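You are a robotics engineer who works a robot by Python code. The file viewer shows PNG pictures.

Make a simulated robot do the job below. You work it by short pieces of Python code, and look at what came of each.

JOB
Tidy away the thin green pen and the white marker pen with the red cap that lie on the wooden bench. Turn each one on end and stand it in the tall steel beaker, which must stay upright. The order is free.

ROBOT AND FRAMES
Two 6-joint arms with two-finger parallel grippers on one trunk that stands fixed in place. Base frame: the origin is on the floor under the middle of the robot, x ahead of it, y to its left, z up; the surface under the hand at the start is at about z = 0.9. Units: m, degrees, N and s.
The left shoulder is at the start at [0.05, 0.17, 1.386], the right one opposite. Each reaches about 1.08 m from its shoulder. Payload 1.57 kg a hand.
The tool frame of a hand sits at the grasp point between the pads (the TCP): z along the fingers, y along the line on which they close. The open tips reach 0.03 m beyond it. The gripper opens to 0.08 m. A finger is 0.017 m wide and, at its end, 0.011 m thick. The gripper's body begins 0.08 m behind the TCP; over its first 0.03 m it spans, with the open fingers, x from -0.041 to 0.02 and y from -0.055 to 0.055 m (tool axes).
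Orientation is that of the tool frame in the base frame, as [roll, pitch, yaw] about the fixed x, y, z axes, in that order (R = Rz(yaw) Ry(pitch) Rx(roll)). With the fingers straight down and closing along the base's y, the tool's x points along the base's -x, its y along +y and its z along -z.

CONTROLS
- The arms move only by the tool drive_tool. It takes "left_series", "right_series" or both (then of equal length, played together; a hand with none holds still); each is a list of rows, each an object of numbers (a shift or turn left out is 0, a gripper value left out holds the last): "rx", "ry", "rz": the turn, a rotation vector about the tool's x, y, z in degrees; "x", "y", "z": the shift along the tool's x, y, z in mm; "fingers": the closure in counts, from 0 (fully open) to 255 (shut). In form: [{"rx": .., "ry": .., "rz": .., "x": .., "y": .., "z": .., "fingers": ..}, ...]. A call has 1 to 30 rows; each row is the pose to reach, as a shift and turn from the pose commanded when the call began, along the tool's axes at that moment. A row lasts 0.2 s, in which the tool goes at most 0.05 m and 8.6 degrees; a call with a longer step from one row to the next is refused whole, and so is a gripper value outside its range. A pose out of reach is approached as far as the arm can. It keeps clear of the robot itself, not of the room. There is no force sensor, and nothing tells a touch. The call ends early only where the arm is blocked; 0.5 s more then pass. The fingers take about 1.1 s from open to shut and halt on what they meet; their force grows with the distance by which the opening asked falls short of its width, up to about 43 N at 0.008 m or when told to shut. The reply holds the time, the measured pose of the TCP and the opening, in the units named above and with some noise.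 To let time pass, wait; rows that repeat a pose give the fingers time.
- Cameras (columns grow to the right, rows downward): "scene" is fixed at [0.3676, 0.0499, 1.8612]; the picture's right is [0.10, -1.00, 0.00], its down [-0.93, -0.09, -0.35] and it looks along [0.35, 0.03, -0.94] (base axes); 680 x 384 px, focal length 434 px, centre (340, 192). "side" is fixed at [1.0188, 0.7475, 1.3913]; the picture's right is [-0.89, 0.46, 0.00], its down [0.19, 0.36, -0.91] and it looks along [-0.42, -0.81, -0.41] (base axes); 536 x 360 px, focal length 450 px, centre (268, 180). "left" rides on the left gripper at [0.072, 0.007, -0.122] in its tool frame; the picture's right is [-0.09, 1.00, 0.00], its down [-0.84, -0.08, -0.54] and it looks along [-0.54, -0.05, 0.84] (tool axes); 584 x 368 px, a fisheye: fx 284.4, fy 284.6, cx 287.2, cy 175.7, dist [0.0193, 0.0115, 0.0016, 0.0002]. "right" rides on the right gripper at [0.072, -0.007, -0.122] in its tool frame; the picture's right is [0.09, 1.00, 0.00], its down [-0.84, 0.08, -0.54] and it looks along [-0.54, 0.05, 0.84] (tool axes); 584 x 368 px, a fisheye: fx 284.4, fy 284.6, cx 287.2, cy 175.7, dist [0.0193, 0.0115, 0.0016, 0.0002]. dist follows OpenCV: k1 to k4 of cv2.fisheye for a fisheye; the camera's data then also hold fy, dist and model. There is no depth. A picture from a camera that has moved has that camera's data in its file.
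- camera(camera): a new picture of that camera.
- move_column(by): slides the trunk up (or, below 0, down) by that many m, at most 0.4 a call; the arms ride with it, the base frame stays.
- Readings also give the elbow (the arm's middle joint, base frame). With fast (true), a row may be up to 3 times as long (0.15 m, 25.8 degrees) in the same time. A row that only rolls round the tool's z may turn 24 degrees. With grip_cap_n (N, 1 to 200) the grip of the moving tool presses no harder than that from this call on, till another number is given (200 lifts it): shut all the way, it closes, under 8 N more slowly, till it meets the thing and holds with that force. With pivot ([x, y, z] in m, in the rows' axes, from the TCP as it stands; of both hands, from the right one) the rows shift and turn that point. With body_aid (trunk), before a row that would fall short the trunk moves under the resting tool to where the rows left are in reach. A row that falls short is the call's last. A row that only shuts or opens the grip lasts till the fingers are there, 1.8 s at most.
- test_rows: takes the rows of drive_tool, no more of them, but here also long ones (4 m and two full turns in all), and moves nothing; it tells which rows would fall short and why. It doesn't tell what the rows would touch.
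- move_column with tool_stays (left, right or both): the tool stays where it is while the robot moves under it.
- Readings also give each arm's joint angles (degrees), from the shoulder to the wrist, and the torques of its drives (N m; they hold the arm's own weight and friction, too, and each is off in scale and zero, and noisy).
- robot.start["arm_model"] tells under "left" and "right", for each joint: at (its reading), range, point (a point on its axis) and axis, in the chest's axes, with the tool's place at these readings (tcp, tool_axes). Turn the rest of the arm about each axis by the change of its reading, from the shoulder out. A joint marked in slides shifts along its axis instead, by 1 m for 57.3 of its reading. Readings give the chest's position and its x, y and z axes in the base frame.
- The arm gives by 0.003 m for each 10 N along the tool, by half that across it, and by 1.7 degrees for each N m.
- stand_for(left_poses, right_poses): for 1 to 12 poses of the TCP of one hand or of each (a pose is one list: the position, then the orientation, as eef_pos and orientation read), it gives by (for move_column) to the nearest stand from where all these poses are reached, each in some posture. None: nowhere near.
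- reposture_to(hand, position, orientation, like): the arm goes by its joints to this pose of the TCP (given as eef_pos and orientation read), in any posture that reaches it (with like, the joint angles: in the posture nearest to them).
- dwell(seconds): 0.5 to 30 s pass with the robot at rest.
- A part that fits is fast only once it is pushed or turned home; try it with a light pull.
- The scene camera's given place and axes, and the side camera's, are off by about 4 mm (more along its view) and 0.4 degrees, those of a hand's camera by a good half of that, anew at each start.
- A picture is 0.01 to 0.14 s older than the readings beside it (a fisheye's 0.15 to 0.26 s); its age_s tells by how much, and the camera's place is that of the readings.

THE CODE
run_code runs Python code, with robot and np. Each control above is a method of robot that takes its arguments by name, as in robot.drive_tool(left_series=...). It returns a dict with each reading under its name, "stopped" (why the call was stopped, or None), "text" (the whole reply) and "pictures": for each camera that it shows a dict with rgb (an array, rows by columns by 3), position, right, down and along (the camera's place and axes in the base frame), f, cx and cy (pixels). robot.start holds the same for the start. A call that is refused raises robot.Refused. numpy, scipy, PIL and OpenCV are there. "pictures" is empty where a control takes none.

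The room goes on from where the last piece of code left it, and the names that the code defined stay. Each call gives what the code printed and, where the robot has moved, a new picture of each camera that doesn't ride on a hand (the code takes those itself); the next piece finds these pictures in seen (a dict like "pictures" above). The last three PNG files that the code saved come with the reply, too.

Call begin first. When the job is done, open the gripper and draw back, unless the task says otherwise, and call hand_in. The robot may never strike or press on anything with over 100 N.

Request:
begin()

```text
The code runs in /workdir/runs/start0.
t: 0.0
left_eef_pos: [0.6815, 0.4177, 1.1661]
left_orientation: [-180.0, 0.0, 179.9]
left_finger_gap: 0.0799
left_joint angles: [21.3, 0.0, 8.5, 7.4, 0.0, -90.0, -21.3]
left_joint torques: [-0.07, 0.05, 0.08, -0.28, -0.01, -0.02, -0.01]
left_elbow: [0.589, 0.3791, 1.3862]
right_eef_pos: [0.7809, -0.2491, 1.1654]
right_orientation: [-180.0, 0.0, -179.9]
right_finger_gap: 0.08
right_joint angles: [6.2, 0.0, 8.6, 10.5, 0.0, -90.0, -6.2]
right_joint torques: [0.04, -0.01, -0.09, -0.05, -0.02, -0.04, 0.0]
right_elbow: [0.6797, -0.2361, 1.3869]
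trunk travel left (down, up): [-0.891, 0.079]
chest position: [0.0008, 0.0002, 1.386]
chest axes: [[1.0, 0.0, -0.0008], [0.0, 1.0, -0.0002], [0.0008, 0.0002, 1.0]]
at 0 s; pictures: scene, side
```

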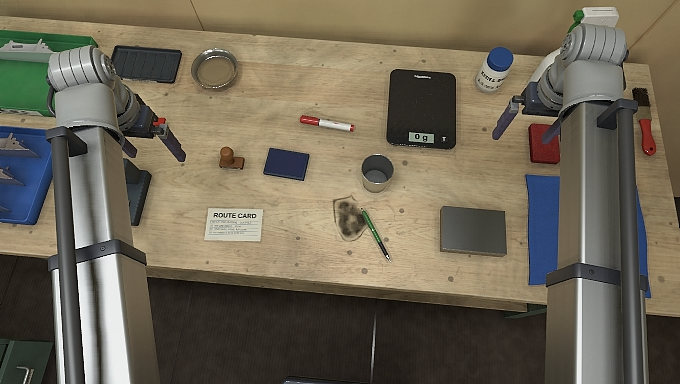

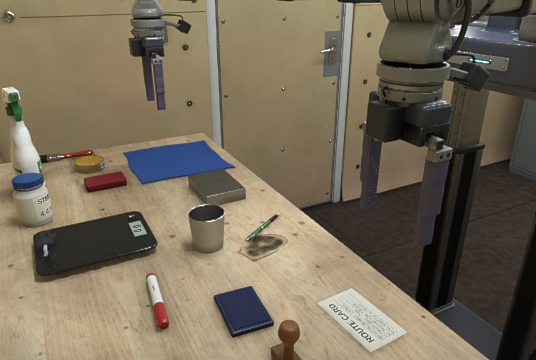

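```python
import numpy as np, cv2, json
from PIL import Image
print(robot.start.keys())
print(json.dumps(robot.start['arm_model'],default=str))
for k,v in robot.start['pictures'].items():
    print(k,{a:b for a,b in v.items() if a!='rgb'})
def crop(p,x0,y0,x1,y1,s,name):
    im=Image.fromarray(np.asarray(p['rgb']).astype(np.uint8)).crop((x0,y0,x1,y1)).resize((int((x1-x0)*s),int((y1-y0)*s)),Image.BICUBIC); im.save(name)
S=robot.start['pictures']
crop(S['scene'],280,90,440,280,6,'a.png')
crop(S['side'],120,180,320,340,6,'b.png')
```

```text
dict_keys(['stopped', 'text', 't', 'left_eef_pos', 'left_orientation', 'left_finger_gap', 'left_joint angles', 'left_joint torques', 'left_elbow', 'right_eef_pos', 'right_orientation', 'right_finger_gap', 'right_joint angles', 'right_joint torques', 'right_elbow', 'trunk travel left (down, up)', 'chest position', 'chest axes', 'pictures', 'arm_model'])
{"left": {"at": [21.26, 0.0, 8.55, 7.36, -0.03, -89.99, -21.26], "range": [[-107.0, 107.0], [0.0, 0.0], [0.0, 14.0], [0.0, 14.0], [-164.0, 164.0], [-115.0, 115.0], [-172.0, 172.0]], "point": [[0.049, 0.1697, -0.1092], [0.0489, 0.1697, 0.0008], [0.4489, 0.3253, 0.0011], [0.5873, 0.3792, 0.0012], [0.5873, 0.3792, 0.0012], [0.6805, 0.4154, 0.0013], [0.6806, 0.4155, -0.0637]], "axis": [[-0.0008, -0.0002, 1.0], [0.0, 0.0, 0.0], [0.9319, 0.3626, 0.0008], [0.9319, 0.3626, 0.0008], [-0.9319, -0.3626, -0.0008], [0.3626, -0.9319, -0.0004], [-0.0008, -0.0007, 1.0]], "slides": [false, false, true, true, false, false, false], "tcp": [0.6807, 0.4156, -0.2187], "tool_axes": [[-1.0, -0.0001, -0.0008], [-0.0001, 1.0, 0.0007], [0.0008, 0.0007, -1.0]]}, "right": {"at": [6.18, 0.0, 8.6, 10.55, 0.0, -90.0, -6.18], "range": [[-107.0, 107.0], [0.0, 0.0], [0.0, 14.0], [0.0, 14.0], [-164.0, 164.0], [-115.0, 115.0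], [-172.0, 172.0]], "point": [[0.049, -0.1703, -0.1093], [0.0489, -0.1703, 0.0007], [0.4765, -0.2166, 0.001], [0.6794, -0.2386, 0.0012], [0.6794, -0.2386, 0.0012], [0.7788, -0.2493, 0.0012], [0.7788, -0.2493, -0.0638]], "axis": [[0.0008, 0.0002, -1.0], [0.0, 0.0, 0.0], [0.9942, -0.1076, 0.0008], [0.9942, -0.1076, 0.0008], [0.9942, -0.1076, 0.0008], [-0.1076, -0.9942, -0.0003], [0.0008, 0.0002, -1.0]], "slides": [false, false, true, true, false, false, false], "tcp": [0.7789, -0.2493, -0.2188], "tool_axes": [[-1.0, 0.0, -0.0008], [0.0, 1.0, 0.0002], [0.0008, 0.0002, -1.0]]}}
scene {'position': array([0.3676, 0.0499, 1.8612]), 'right': array([ 0.0963, -0.9953,  0.    ]), 'down': array([-0.9323, -0.0902, -0.3503]), 'along': array([ 0.3487,  0.0338, -0.9366]), 'f': 434.5, 'cx': 340.0, 'cy': 192.0, 'age_s': 0.095}
right {'position': array([ 0.7088, -0.2557,  1.287 ]), 'right': array([-9.160e-02,  9.957e-01, -6.000e-04]), 'down': array([0.8375, 0.0774, 0.5409]), 'along': array([ 0.5386,  0.049 , -0.8411]), 'f': 284.4, 'cx': 287.2, 'cy': 175.7, 'fy': 284.6, 'dist': array([0.0193, 0.0115, 0.0016, 0.0002]), 'model': 'fisheye', 'age_s': 0.205}
left {'position': array([0.6112, 0.4224, 1.2857]), 'right': array([9.120e-02, 9.959e-01, 5.000e-04]), 'down': array([ 0.8364, -0.0768,  0.5426]), 'along': array([ 0.5403, -0.049 , -0.84  ]), 'f': 284.4, 'cx': 287.2, 'cy': 175.7, 'fy': 284.6, 'dist': array([0.0193, 0.0115, 0.0016, 0.0002]), 'model': 'fisheye', 'age_s': 0.192}
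side {'position': array([1.0188, 0.7475, 1.3913]), 'right': array([-0.8884,  0.4592,  0.    ]), 'down': array([ 0.187 ,  0.3617, -0.9133]), 'along': array([-0.4194, -0.8114, -0.4072]), 'f': 449.8, 'cx': 268.0, 'cy': 180.0, 'age_s': 0.085}
at 0 s; pictures: a.png, b.png
```

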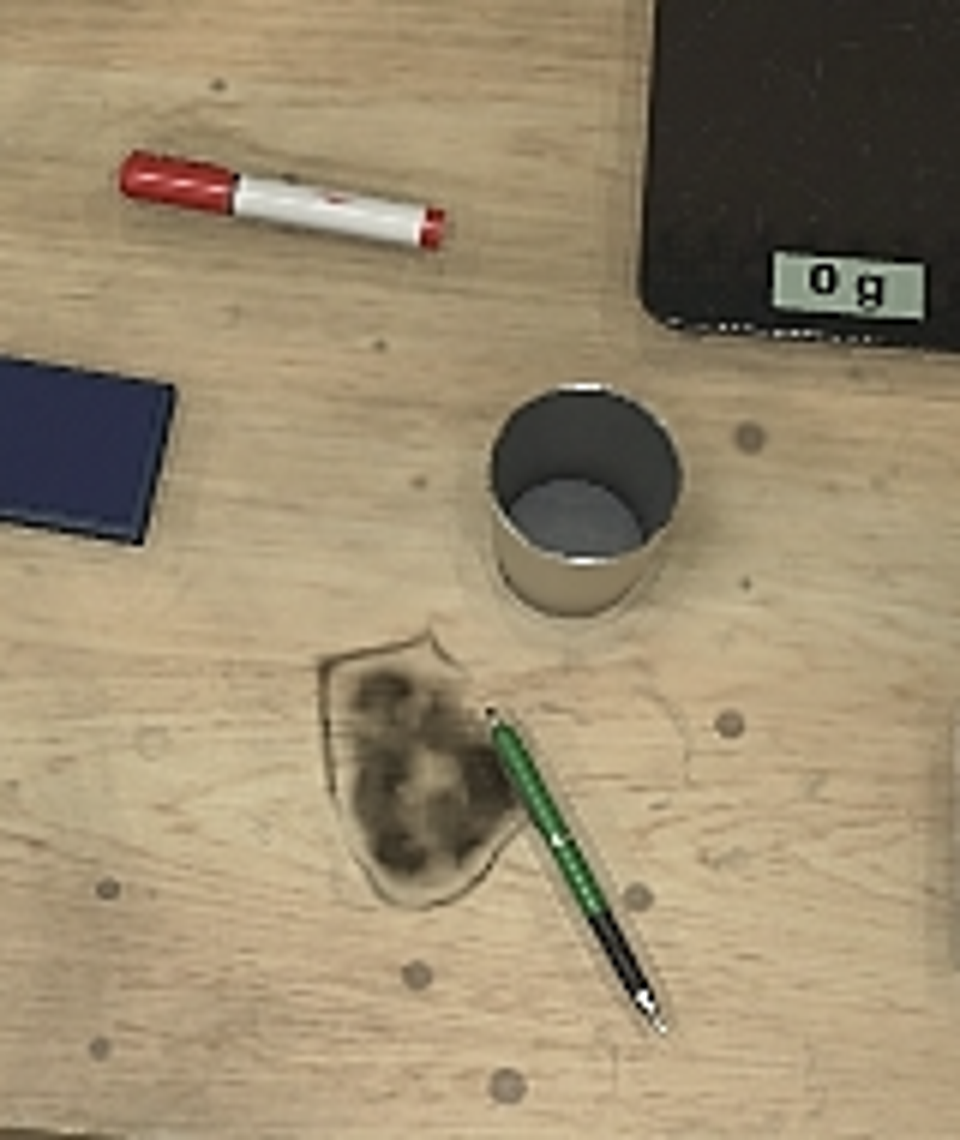

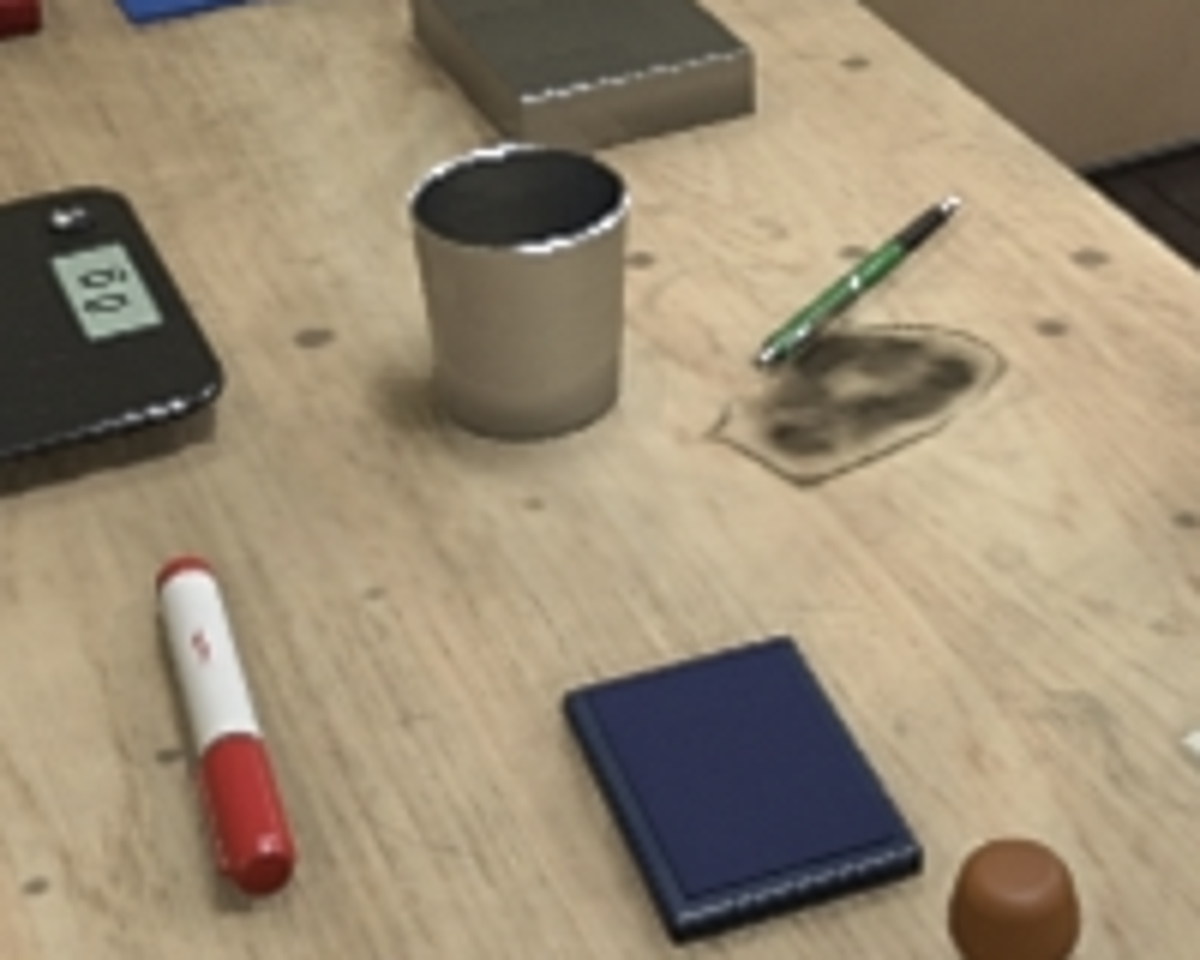

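```python
from scipy.spatial.transform import Rotation as Rot
np.set_printoptions(precision=4,suppress=True,linewidth=150)
def ray(p,u,v):
    if p.get('model')=='fisheye':
        K=np.array([[p['f'],0,p['cx']],[0,p['fy'],p['cy']],[0,0,1.]])
        q=cv2.fisheye.undistortPoints(np.array([[[u,v]]],float),K,np.array(p['dist'],float))[0,0]
    else: q=[(u-p['cx'])/p['f'],(v-p['cy'])/p['f']]
    d=np.array(p['along'])+q[0]*np.array(p['right'])+q[1]*np.array(p['down'])
    return np.array(p['position']),d/np.linalg.norm(d)
def proj(p,X):
    X=np.atleast_2d(X)-np.array(p['position'])
    c=np.stack([X@p['right'],X@p['down'],X@p['along']],1)
    if p.get('model')=='fisheye':
        r=np.hypot(c[:,0],c[:,1]); th=np.arctan2(r,c[:,2]); k=p['dist']
        td=th*(1+k[0]*th**2+k[1]*th**4+k[2]*th**6+k[3]*th**8)
        return np.stack([p['cx']+p['f']*td*c[:,0]/r,p['cy']+p['fy']*td*c[:,1]/r],1)
    return np.stack([p['cx']+p['f']*c[:,0]/c[:,2],p['cy']+p['f']*c[:,1]/c[:,2]],1)
def onz(p,u,v,z):
    o,d=ray(p,u,v); return o+d*(z-o[2])/d[2]
def tri(*obs):
    A=np.zeros((3,3));b=np.zeros(3);rs=[]
    for p,u,v in obs:
        o,d=ray(p,u,v);M=np.eye(3)-np.outer(d,d);A+=M;b+=M@o;rs.append((o,M))
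    X=np.linalg.solve(A,b); return X,[round(float(np.linalg.norm(M@(X-o))),4) for o,M in rs]
sc,sd=S['scene'],S['side']
def a(u,v): return (sc,280+u/6-.5,90+v/6-.5)
def b(u,v): return (sd,120+u/6-.5,180+v/6-.5)
print('marker cap',tri(a(122,175),b(265,872)))
print('marker end',tri(a(445,230),b(183,568)))
print('marker mid',tri(a(235,195),b(232,750)))
print('pen click',tri(a(490,712),b(760,362)))
print('pen tip',tri(a(665,1032),b(958,200)))
print('beaker top',tri(a(586,473),b(520,198)))
print('beaker bot',tri(a(575,545),b(526,392)))
print('knot',tri(a(750,437),b(313,338)),tri(a(730,724),b(640,260)),tri(a(507,1086),b(1090,257)),tri(a(417,974),b(1051,327)))
for k in ['left','right']:
    Image.fromarray(S[k]['rgb']).resize((1168,736),Image.BICUBIC).save(k+'.png')
```

```text
marker cap (array([0.9107, 0.2011, 0.9099]), [0.0041, 0.0041])
marker end (array([0.8977, 0.065 , 0.911 ]), [0.0044, 0.0044])
marker mid (array([0.9058, 0.1529, 0.9111]), [0.0047, 0.0047])
pen click (array([0.6927, 0.0292, 0.9049]), [0.0047, 0.0047])
pen tip (array([ 0.575 , -0.0455,  0.9028]), [0.0047, 0.0047])
beaker top (array([0.766 , 0.003 , 0.9735]), [0.004, 0.004])
beaker bot (array([0.7675, 0.0014, 0.899 ]), [0.0042, 0.0042])
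knot (array([ 0.8215, -0.0658,  0.899 ]), [0.0041, 0.0041]) (array([ 0.6986, -0.0639,  0.8993]), [0.0045, 0.0045]) (array([0.5501, 0.0109, 0.8999]), [0.005, 0.005]) (array([0.5885, 0.0477, 0.9002]), [0.0048, 0.0048])
at 0 s; pictures: left.png, right.png
```

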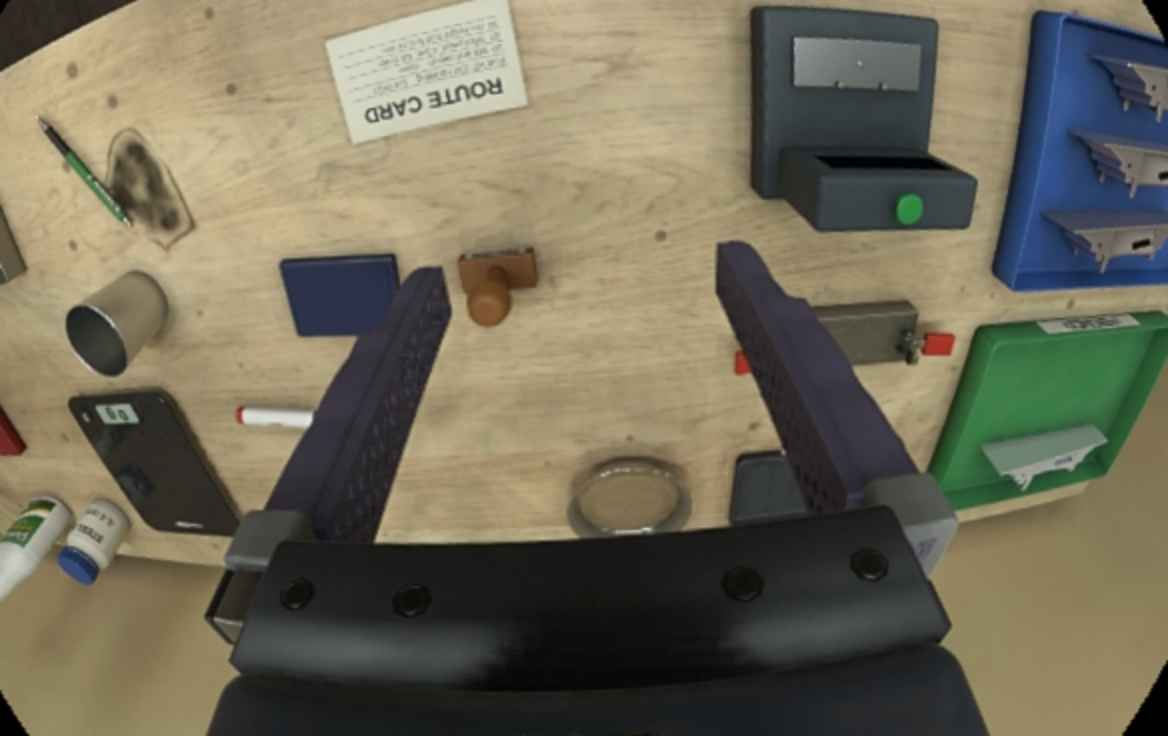

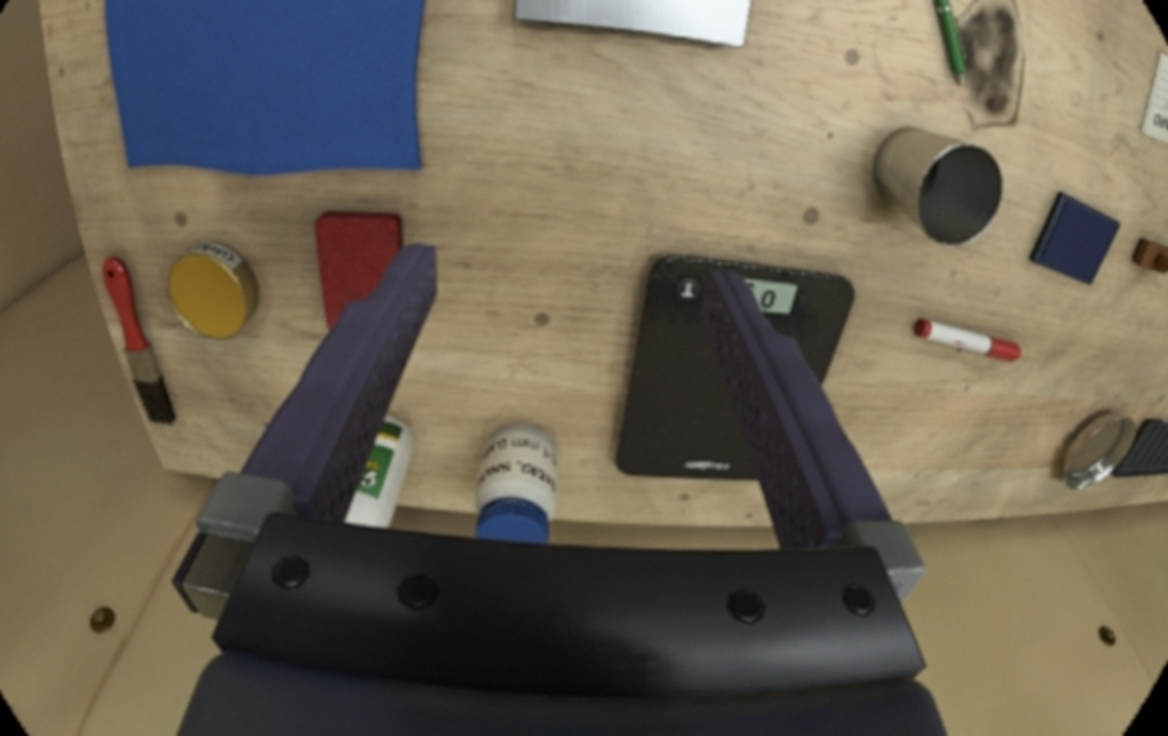

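```python
print('edge',[onz(sc,u,v,0.9) for u,v in [(10,246),(200,273),(400,293),(670,315)]])
for rows in ([{'z':20}],[{'z':50},{'z':100},{'z':150}],[{'x':50},{'x':100}],[{'ry':-8},{'ry':-16},{'ry':-24},{'ry':-32},{'ry':-40}]):
    r=robot.test_rows(left_series=rows); print(r['text'],'\n')
print(robot.stand_for(left_poses=[[0.65,0,0.93,180,0,180]])['text'])
print([x for x in dir(robot) if not x.startswith('_')])
```

```text
edge [array([0.5242, 0.8134, 0.9   ]), array([0.5056, 0.3739, 0.9   ]), array([ 0.5048, -0.0678,  0.9   ]), array([ 0.5142, -0.6439,  0.9   ])]
left hand would fall short: row 1 (row 1: the arm can't take that pose from this posture; short by 0.02 m and 0.0 degrees; no clear posture reaches the last pose from here; with body_aid the robot looks for a place from which the rows are in reach) 

left hand would fall short: row 1, 2, 3 (row 1: the arm can't take that pose from this posture; short by 0.049 m and 0.0 degrees; the last pose is in reach with the trunk moved by -0.15 m; with body_aid the robot looks for a place from which the rows are in reach) 

every row is in reach 

left hand would fall short: row 2, 3, 4, 5 (row 2: the arm can't take that pose from this posture; short by 0.002 m and 8.0 degrees; the last pose is in reach with the trunk moved by -0.05 m; with body_aid the robot looks for a place from which the rows are in reach) 

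by: None
['Refused', 'start']
at 0 s; pictures: scene, side
```

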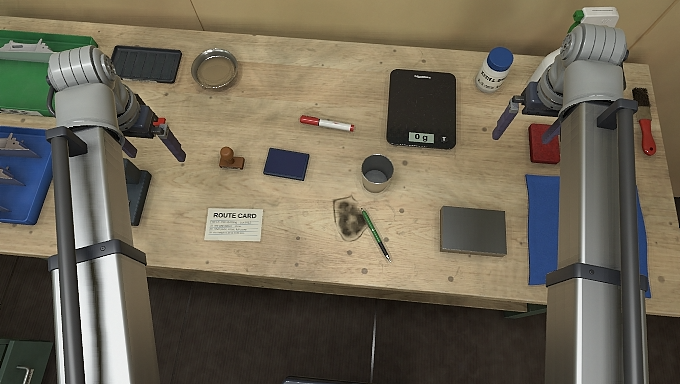

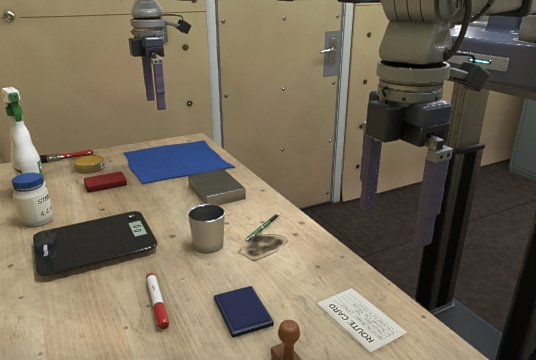

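```python
from scipy.spatial.transform import Slerp
st=dict(robot.start)
LW=0.22
def upd(r):
    for k,v in r.items():
        if k not in('pictures','text'): st[k]=v
    return r
def pose(h='left'):
    return np.array(st[h+'_eef_pos'],float),Rot.from_euler('xyz',st[h+'_orientation'],degrees=True)
def show(h='left'):
    p,R=pose(h)
    print(h,'tcp',p,'rpy',st[h+'_orientation'],'gap',st[h+'_finger_gap'],'q',st[h+'_joint angles'],'chest z',st['chest position'][2],'stopped',st.get('stopped'),'t',st['t'])
def Rdown(yaw,tilt=0):
    # tool x along base heading yaw; tilt>0 swings the fingers toward tool +x
    c,s=np.cos(np.radians(yaw)),np.sin(np.radians(yaw))
    x=np.array([c,s,0]);z=np.array([0,0,-1.]);y=np.cross(z,x)
    return Rot.from_matrix(np.stack([x,y,z],1))*Rot.from_euler('y',tilt,degrees=True)
def mkrows(h,xy=None,R1=None,step=0.025,astep=5,fingers=None,n=None):
    # TCP xy goes straight, the wrist centre keeps its height
    p0,R0=pose(h)
    if R1 is None:R1=R0
    xy=p0[:2] if xy is None else np.array(xy[:2],float)
    wz=(p0-LW*R0.apply([0,0,1]))[2]
    ang=np.degrees((R0.inv()*R1).magnitude())
    if n is None:n=int(max(2,np.ceil(np.linalg.norm(xy-p0[:2])/step*1.5),np.ceil(ang/astep*1.5)))
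    n=min(n,30)
    sl=Slerp([0,1],Rot.concatenate([R0,R1]));rows=[]
    for i in range(1,n+1):
        t=i/n;t=t*t*(3-2*t)
        R=sl(t);p=np.r_[p0[:2]+(xy-p0[:2])*t,wz+LW*R.apply([0,0,1])[2]]
        d=R0.inv().apply(p-p0)*1000;rv=np.degrees((R0.inv()*R).as_rotvec())
        row=dict(x=d[0],y=d[1],z=d[2],rx=rv[0],ry=rv[1],rz=rv[2])
        row={k:round(float(v),3) for k,v in row.items()}
        if fingers is not None:row['fingers']=fingers
        rows.append(row)
    return rows
def go(h,xy=None,R1=None,test=True,**kw):
    rows=mkrows(h,xy,R1,**kw)
    if test:
        t=robot.test_rows(**{h+'_series':rows})['text']
        if 'every row is in reach' not in t: print('NOT MOVED:',t); return None
    r=upd(robot.drive_tool(**{h+'_series':rows}));show(h);return r
def col(by,h='left'):
    r=upd(robot.move_column(by=float(by)));show(h);return r
def cam(c,name=None,s=2):
    r=robot.camera(camera=c);p=r['pictures'][c]
    if name:Image.fromarray(p['rgb']).resize((p['rgb'].shape[1]*s,p['rgb'].shape[0]*s),Image.BICUBIC).save(name)
    return p
go('right',(0.36,-0.47),Rdown(140))
go('left',(0.80,0.10),Rdown(180))
L1=cam('left','l.png')
```

```text
NOT MOVED: right hand would fall short: row 16 (row 16: the arm can't take that pose from this posture; short by 0.013 m and 1.0 degrees; another posture of the arm reaches the last pose; with body_aid the robot looks for a place from which the rows are in reach)
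left tcp [0.802  0.0976 1.1641] rpy [179.9, -0.1, 179.9] gap 0.0799 q [-5.5, 0.0, 10.7, 9.6, 0.0, -90.1, 5.5] chest z 1.385 stopped None t 4.5
at 5 s; pictures: scene, side, l.png
```

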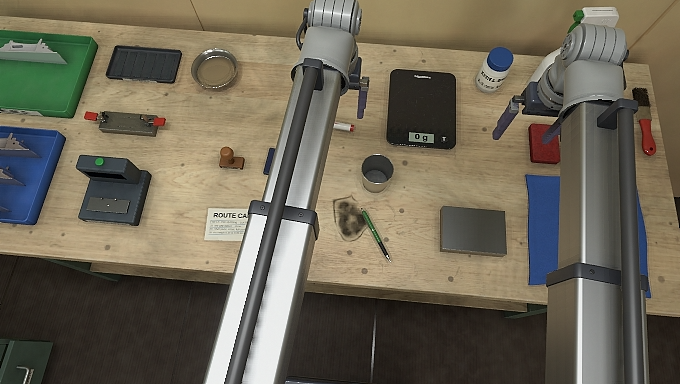

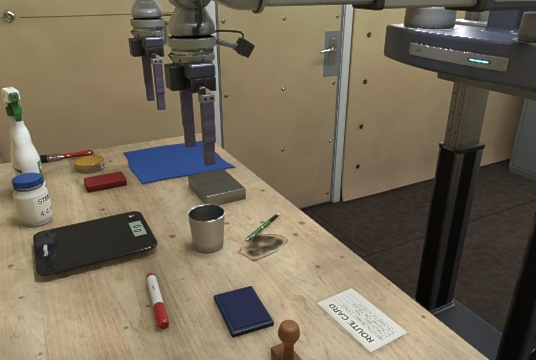

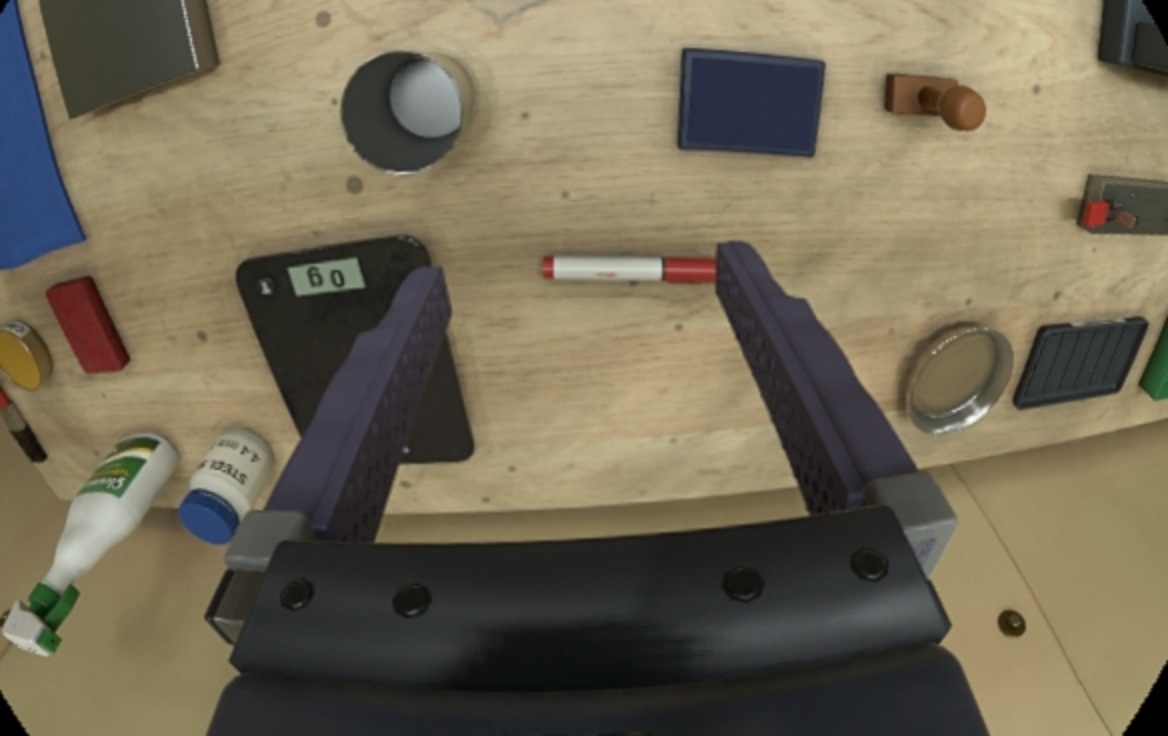

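```python
go('right',(0.62,-0.33),Rdown(170),step=0.015)
go('right',(0.48,-0.42),Rdown(152),step=0.015)
go('right',(0.37,-0.48),Rdown(137),step=0.015)
```

```text
right tcp [ 0.6191 -0.3289  1.1642] rpy [179.9, -0.1, 169.9] gap 0.08 q [15.7, 0.0, 4.5, 6.4, 0.1, -90.0, -5.7] chest z 1.385 stopped None t 9.3
right tcp [ 0.4788 -0.4195  1.1641] rpy [179.8, 0.1, 152.0] gap 0.08 q [30.4, 0.0, 1.8, 3.6, 0.2, -89.8, -2.4] chest z 1.3851 stopped None t 13.0
right tcp [ 0.3702 -0.4814  1.1656] rpy [-179.8, -0.1, 137.0] gap 0.08 q [44.0, 0.0, 0.5, 2.2, -0.2, -90.1, -1.1] chest z 1.3851 stopped None t 16.4
at 16 s; pictures: scene, side
```

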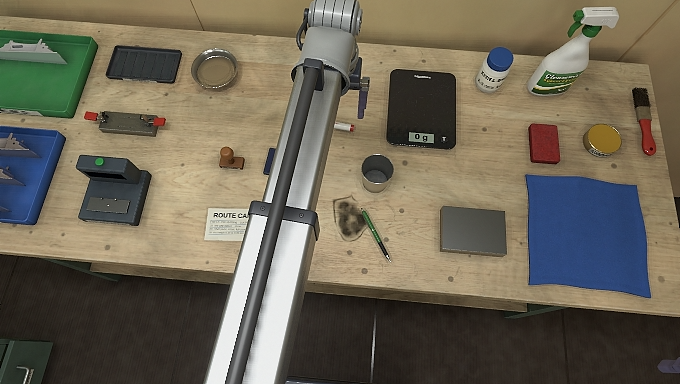

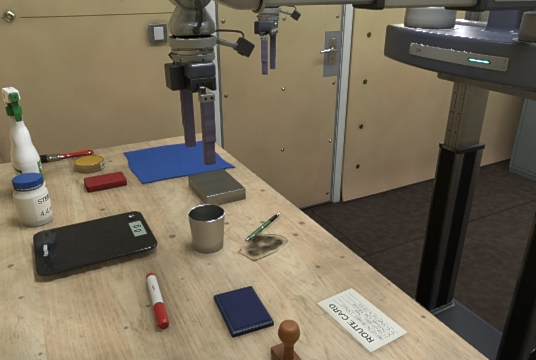

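```python
R1=cam('right','r.png',1)
col(-0.08)
go('left',(0.72,0.0),Rdown(180))
L2=cam('left','l2.png')
go('left',(0.60,0.02),Rdown(180))
L3=cam('left','l3.png')
```

```text
left tcp [0.8018 0.098  1.0855] rpy [-180.0, -0.1, 179.9] gap 0.0799 q [-5.5, 0.0, 10.7, 9.6, 0.0, -90.1, 5.5] chest z 1.3056 stopped None t 17.9
left tcp [0.7202 0.0002 1.0856] rpy [179.9, 0.0, 179.9] gap 0.0799 q [-14.2, 0.0, 8.9, 7.8, 0.0, -90.0, 14.2] chest z 1.3056 stopped None t 19.9
left tcp [0.6009 0.0194 1.0868] rpy [-180.0, 0.0, 179.9] gap 0.0799 q [-15.3, 0.0, 5.4, 4.4, 0.0, -90.0, 15.3] chest z 1.3056 stopped None t 21.9
at 22 s; pictures: scene, side, r.png, l2.png, l3.png
```

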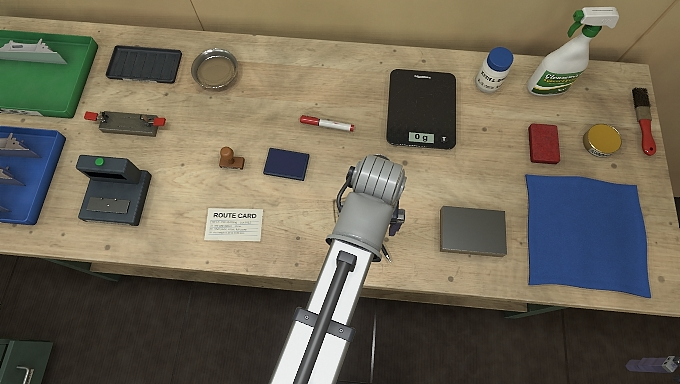

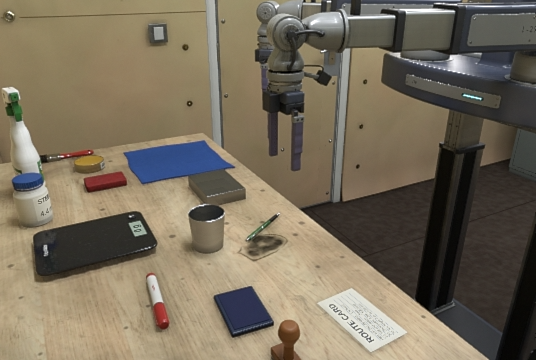

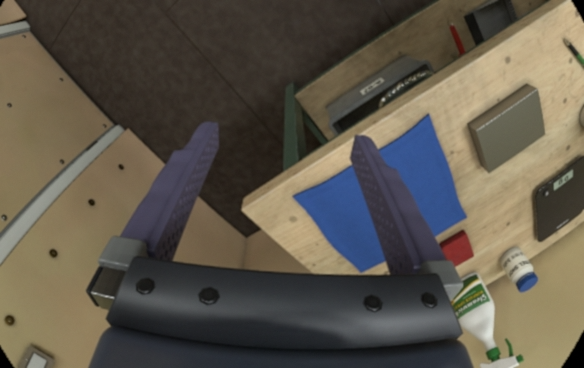

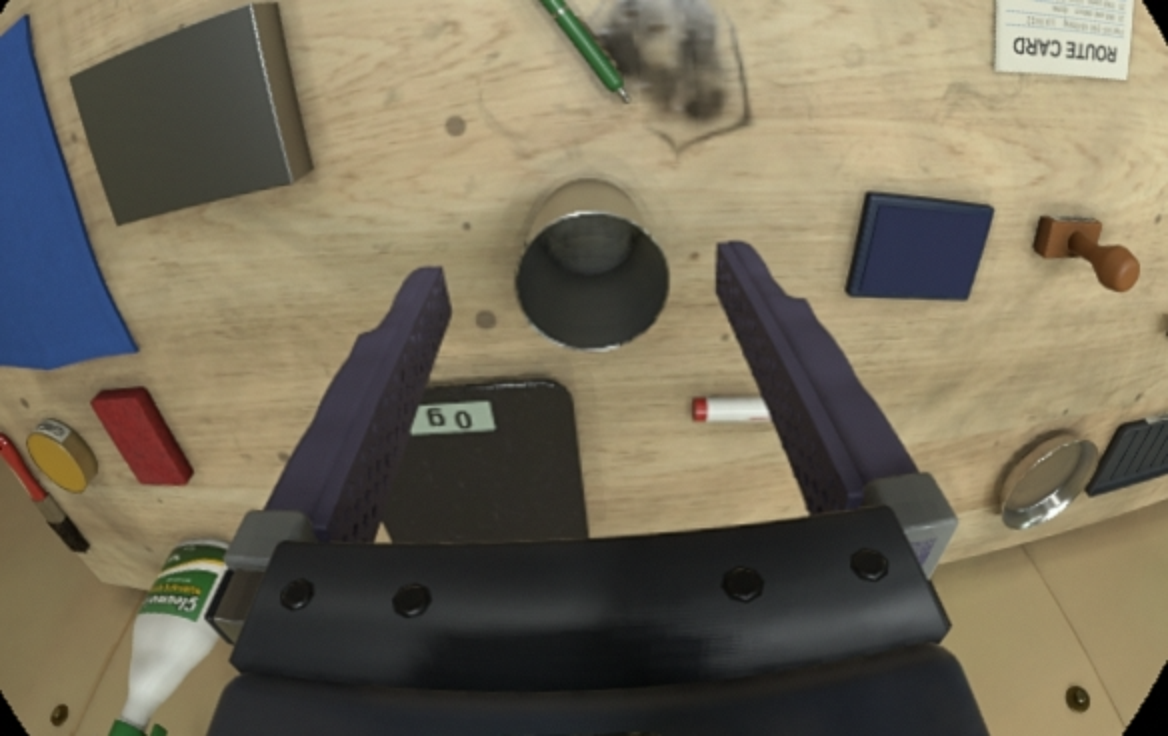

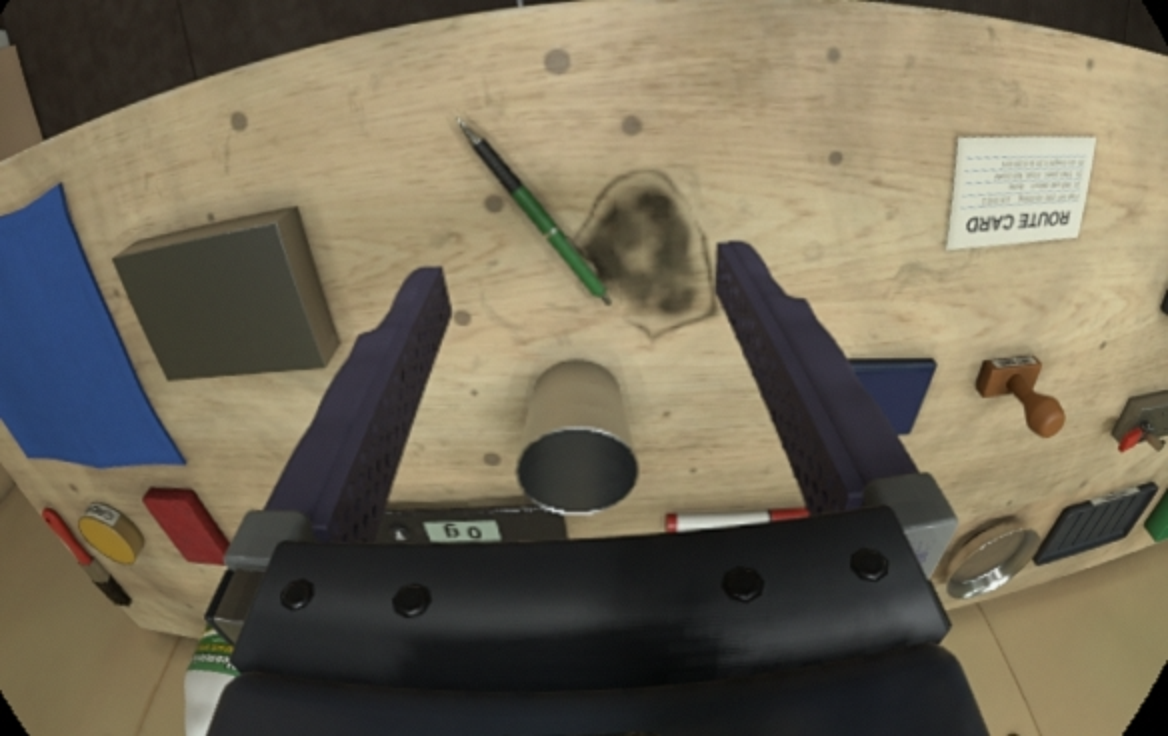

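```python
from scipy.optimize import least_squares
def h(p,u,v,s=2): return (p,(u+.5)/s-.5,(v+.5)/s-.5)
L0=S['left']
print('knotA',tri(h(L1,354,185),h(L2,486,320),h(L3,492,459)))
print('knotB',tri(h(L1,323,19),h(L2,455,126),h(L3,462,318),h(L0,72,245)))
print('knotC',tri(h(L3,557,61),h(L0,72,70)))
print('knotD',tri(h(L3,631,125),h(L0,112,102)))
print('click',tri(h(L2,627,100),h(L3,609,303),h(L0,129,225)))
print('tip',tri(h(L3,460,119),h(L0,38,116)), onz(*h(L3,460,119),0.905))
print('marker end',tri(h(L1,543,267),h(L2,692,409),h(L3,666,523),h(L0,236,415)))
print('marker band',tri(h(L1,663,269),h(L3,770,517)),onz(*h(L1,663,269),0.909))
rim=[h(L1,342,112),h(L1,403,173),h(L1,400,52),h(L1,360,157),h(L1,360,67),h(L1,445,155),
     h(L2,516,282),h(L2,669,280),h(L2,592,212),h(L2,594,350),h(L3,518,470),h(L3,637,468),h(L3,577,428),h(L3,578,512)]
def f(x): return [np.linalg.norm(onz(*o,x[2])[:2]-x[:2])-x[3] for o in rim]
r=least_squares(f,[0.766,0,0.975,0.033]);print(r.x,np.array(f(r.x)))
BK=r.x
def overlay(p,pts,box,s,name):
    x0,y0,x1,y1=box
    im=cv2.resize(np.ascontiguousarray(p['rgb'][y0:y1,x0:x1]),None,fx=s,fy=s,interpolation=cv2.INTER_CUBIC)
    if len(pts):
      for u,v in proj(p,pts): cv2.circle(im,(int((u-x0+.5)*s),int((v-y0+.5)*s)),2,(255,0,255),-1)
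    Image.fromarray(im).save(name)
def circ(c,r,n=24): return np.array([[c[0]+r*np.cos(t),c[1]+r*np.sin(t),c[2]] for t in np.linspace(0,2*np.pi,n,endpoint=False)])
pts=np.r_[circ(BK[:3],BK[3]),circ([BK[0],BK[1],0.9],0.029)]
overlay(L1,pts,(150,0,270,110),8,'a.png');overlay(L2,pts,(240,70,360,190),8,'b.png');overlay(L3,[],(215,45,325,165),8,'c.png')
```

```text
knotA (array([ 0.8202, -0.0655,  0.8934]), [0.0015, 0.0011, 0.0005])
knotB (array([ 0.6972, -0.0629,  0.8946]), [0.0012, 0.0015, 0.0014, 0.0019])
knotC (array([0.5485, 0.0148, 0.8957]), [0.0022, 0.0022])
knotD (array([0.5872, 0.0511, 0.8956]), [0.0025, 0.0025])
click (array([0.6915, 0.0314, 0.9022]), [0.0011, 0.0012, 0.0022])
tip (array([ 0.5728, -0.0403,  0.8997]), [0.0021, 0.0021]) [ 0.5701 -0.0387  0.905 ]
marker end (array([0.8962, 0.0659, 0.9061]), [0.0014, 0.0017, 0.0015, 0.0018])
marker band (array([0.9082, 0.1561, 0.9016]), [0.0023, 0.0023]) [0.9057 0.153  0.909 ]
[0.7658 0.0044 0.9685 0.0356] [ 0.0009  0.0005 -0.0016  0.0021  0.0003 -0.0006 -0.0007  0.0008  0.0013 -0.0012 -0.0013  0.0005 -0.0004 -0.0006]
at 22 s; pictures: a.png, b.png, c.png
```

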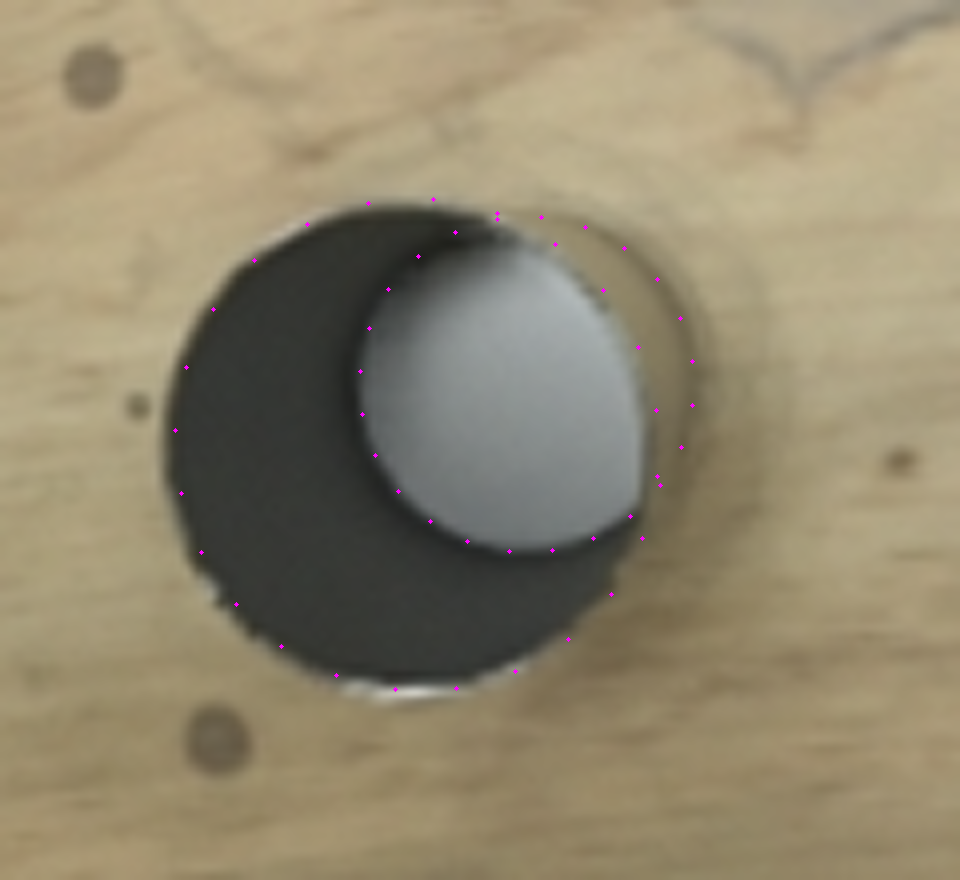

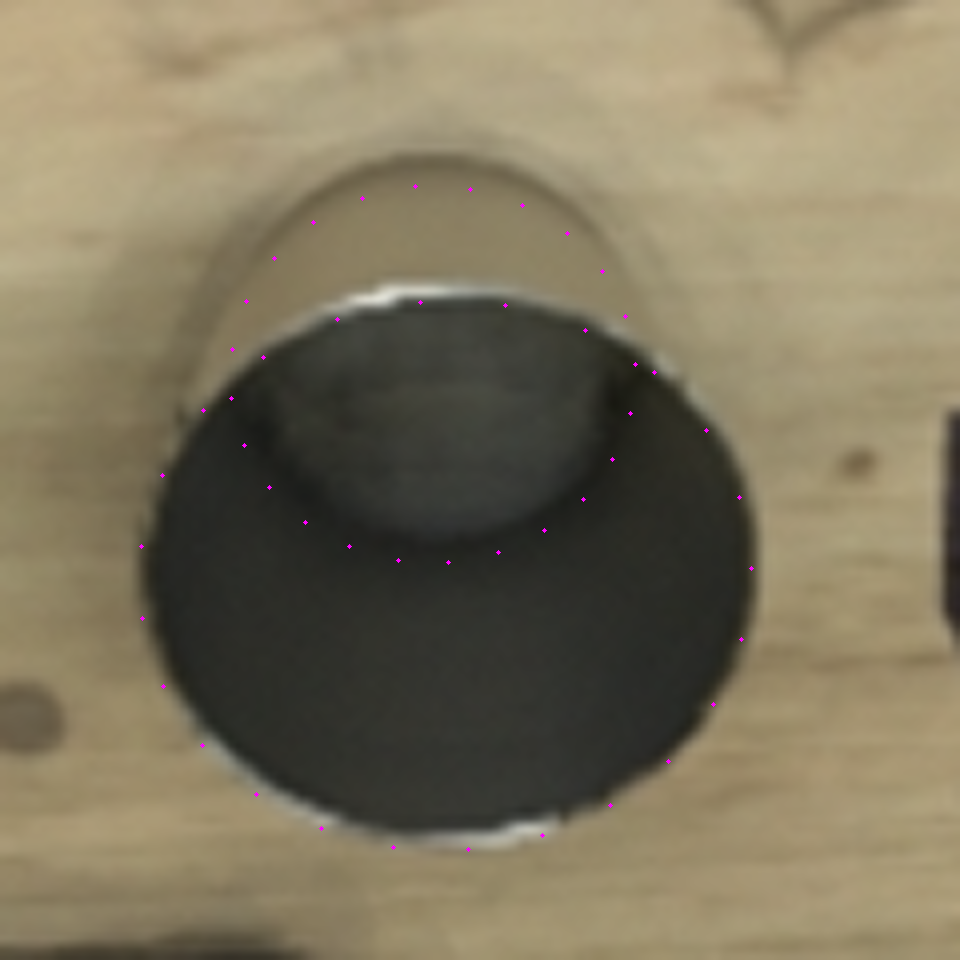

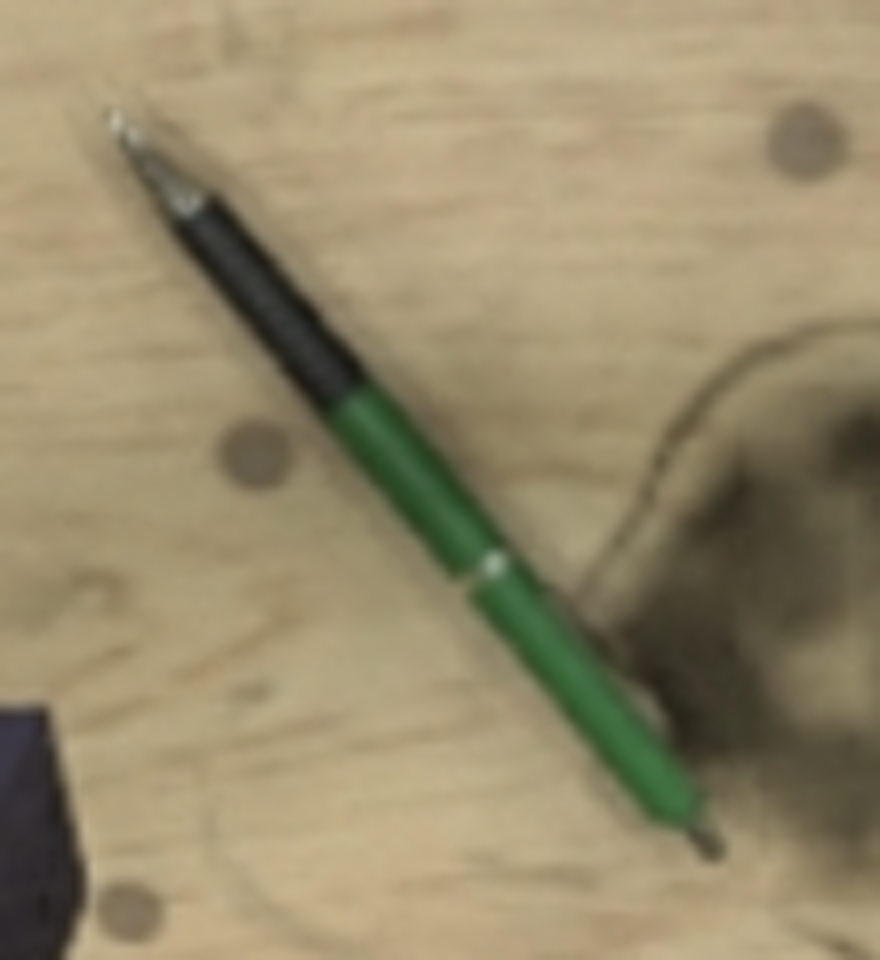

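```python
views=[L0,L1,L2,L3]
go('left',(0.70,0.08),Rdown(140)); views.append(cam('left'))
go('left',(0.76,0.02),Rdown(90)); views.append(cam('left'))
go('left',(0.78,0.08),Rdown(160)); views.append(cam('left'))
go('left',(0.78,0.08),Rdown(215)); views.append(cam('left'))
go('left',(0.80,0.05),Rdown(264)); views.append(cam('left','a.png'))
go('left',(0.90,0.097),Rdown(264.3)); views.append(cam('left','b.png'))
```

```text
left tcp [0.7002 0.0802 1.0855] rpy [-179.9, -0.2, 140.5] gap 0.0799 q [-7.8, 0.0, 7.8, 6.8, 0.0, -90.2, -31.5] chest z 1.3056 stopped None t 24.5
left tcp [0.7581 0.0188 1.086 ] rpy [179.8, 0.2, 89.9] gap 0.0799 q [-11.8, 0.0, 9.7, 8.8, 0.2, -89.8, -78.3] chest z 1.3056 stopped None t 28.3
left tcp [0.7809 0.0813 1.087 ] rpy [179.7, 0.0, 160.1] gap 0.0799 q [-7.0, 0.0, 10.0, 9.1, -0.3, -89.9, -12.8] chest z 1.3056 stopped None t 33.5
left tcp [0.779  0.0808 1.0862] rpy [179.9, -0.1, -145.0] gap 0.0799 q [-7.0, 0.0, 10.0, 9.2, 0.0, -90.1, 42.0] chest z 1.3056 stopped None t 37.4
left tcp [0.8007 0.0487 1.0857] rpy [179.9, -0.1, -96.0] gap 0.0799 q [-9.1, 0.0, 10.7, 9.9, 0.1, -89.9, 93.0] chest z 1.3056 stopped None t 40.7
left tcp [0.8284 0.062  1.0857] rpy [179.9, -0.1, -96.0] gap 0.0799 q [-7.8, 0.0, 11.4, 10.6, 0.2, -90.0, 91.7] chest z 1.3056 stopped None t 41.7
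at 42 s; pictures: scene, side, a.png, b.png
```

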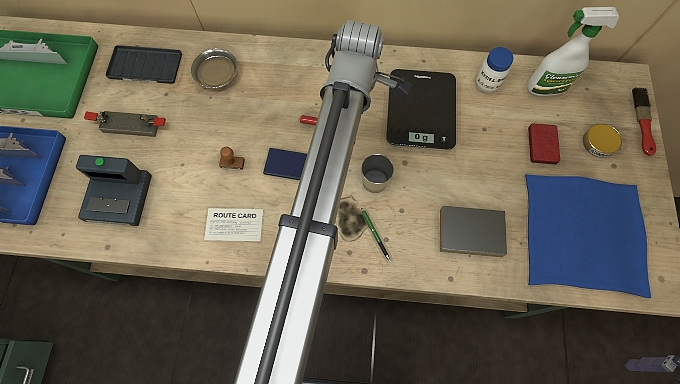

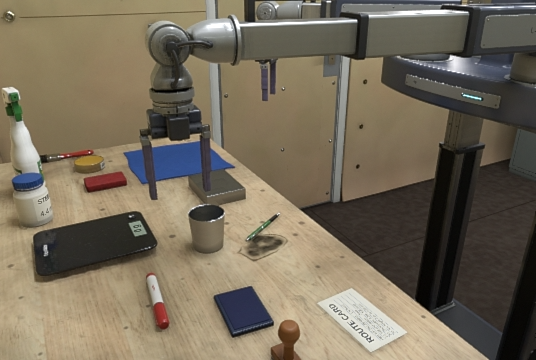

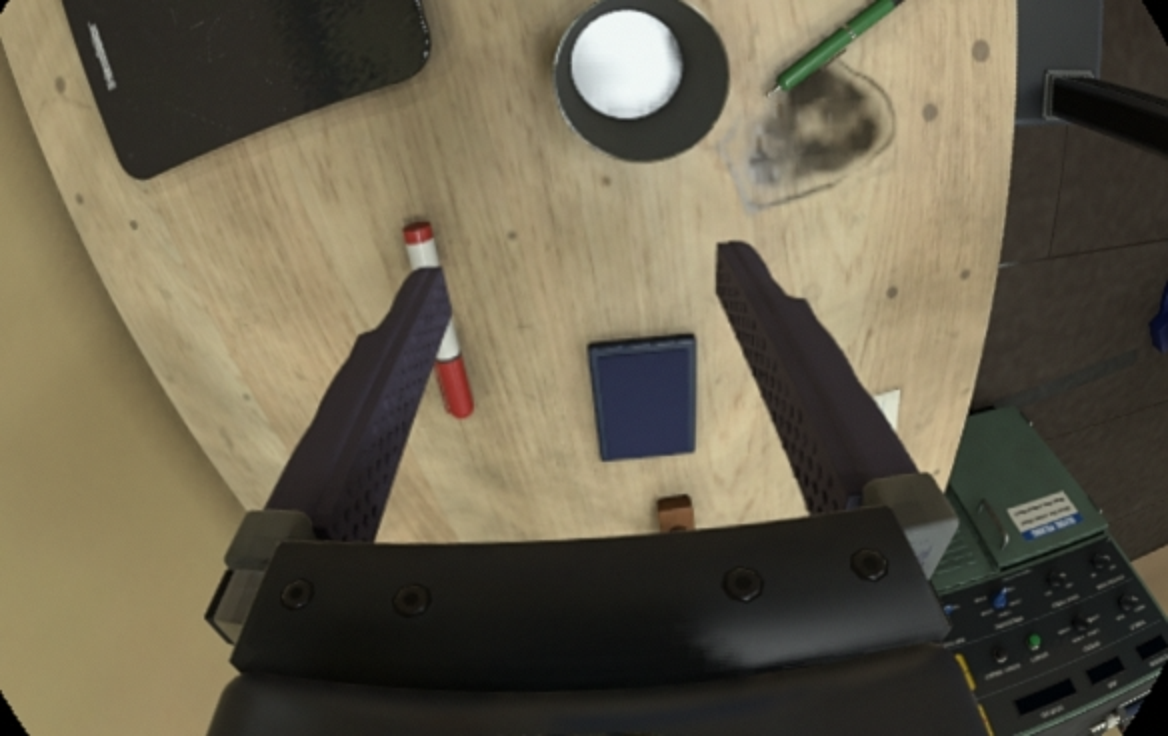

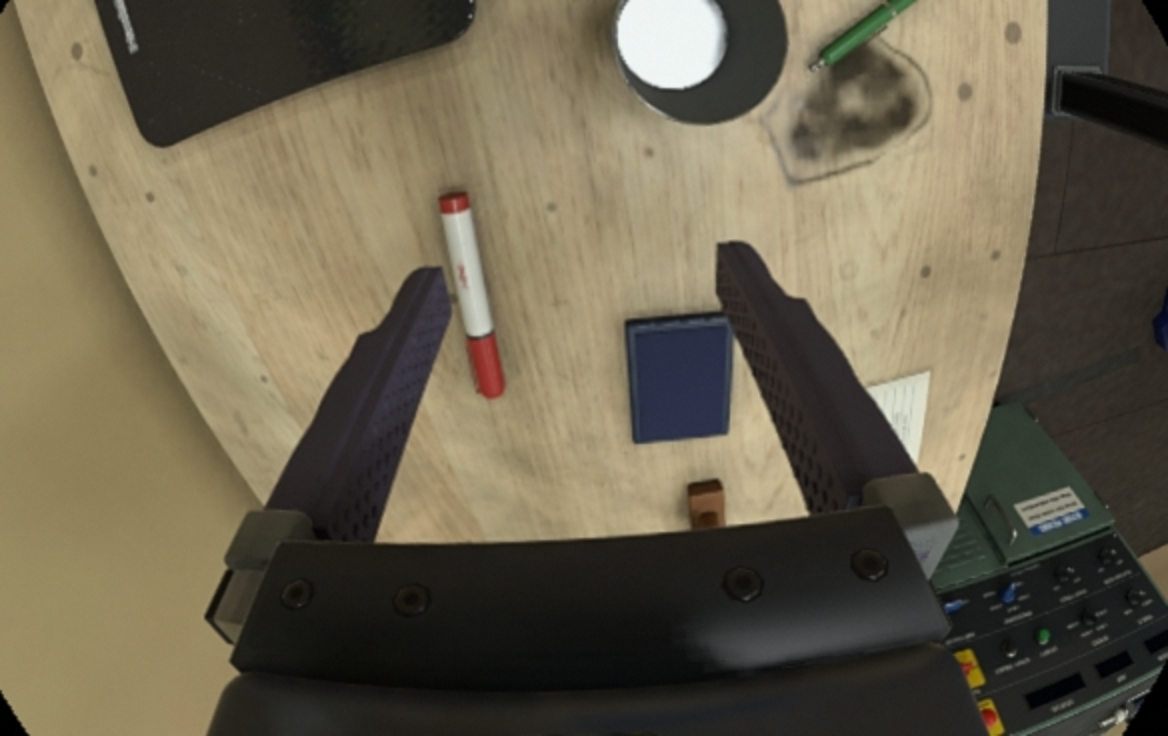

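```python
def go(h,xy=None,R1=None,test=True,**kw):
    kw.setdefault('step',0.015)
    rows=mkrows(h,xy,R1,**kw)
    if test:
        t=robot.test_rows(**{h+'_series':rows})['text']
        if 'every row is in reach' not in t: print('NOT MOVED:',t); raise RuntimeError('unreachable')
    r=upd(robot.drive_tool(**{h+'_series':rows}));show(h)
    extra=[l for l in r['text'].split('\n') if not l.startswith(('t:','left_','right_','trunk','chest'))]
    if extra:print('  >>',extra)
    if xy is not None and np.linalg.norm(pose(h)[0][:2]-np.array(xy[:2]))>0.004: raise RuntimeError('short')
    return r
r=go('left',(0.90,0.097),Rdown(264.3)); print(r['text']); views.append(cam('left','b.png'))
```

```text
left tcp [0.9011 0.0995 1.0857] rpy [-179.6, -0.1, -95.5] gap 0.0799 q [-4.7, 0.0, 13.3, 12.5, 0.0, -89.5, 89.1] chest z 1.3056 stopped None t 43.7
  >> ["left joints allow a turn about the tool's z of: [260.0, -80.0]"]
t: 43.7
left_eef_pos: [0.9011, 0.0995, 1.0857]
left_orientation: [-179.6, -0.1, -95.5]
left_finger_gap: 0.0799
left_joint angles: [-4.7, 0.0, 13.3, 12.5, 0.0, -89.5, 89.1]
left_joint torques: [-0.5, 0.04, -0.17, -0.24, -0.01, 0.07, 0.01]
left_elbow: [0.7981, 0.1088, 1.3081]
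right_eef_pos: [0.3709, -0.4805, 1.0854]
right_orientation: [-179.8, -0.1, 137.0]
right_finger_gap: 0.08
right_joint angles: [44.0, 0.0, 0.5, 2.2, -0.2, -90.1, -1.1]
right_joint torques: [0.05, -0.01, -0.09, -0.27, -0.01, -0.03, 0.0]
right_elbow: [0.3, -0.4105, 1.3052]
left joints allow a turn about the tool's z of: [260.0, -80.0]
trunk travel left (down, up): [-0.811, 0.159]
chest position: [0.0003, -0.0021, 1.3056]
chest axes: [[1.0, 0.0, -0.0005], [0.0, 1.0, 0.0005], [0.0005, -0.0005, 1.0]]
at 44 s; pictures: scene, side, b.png
```

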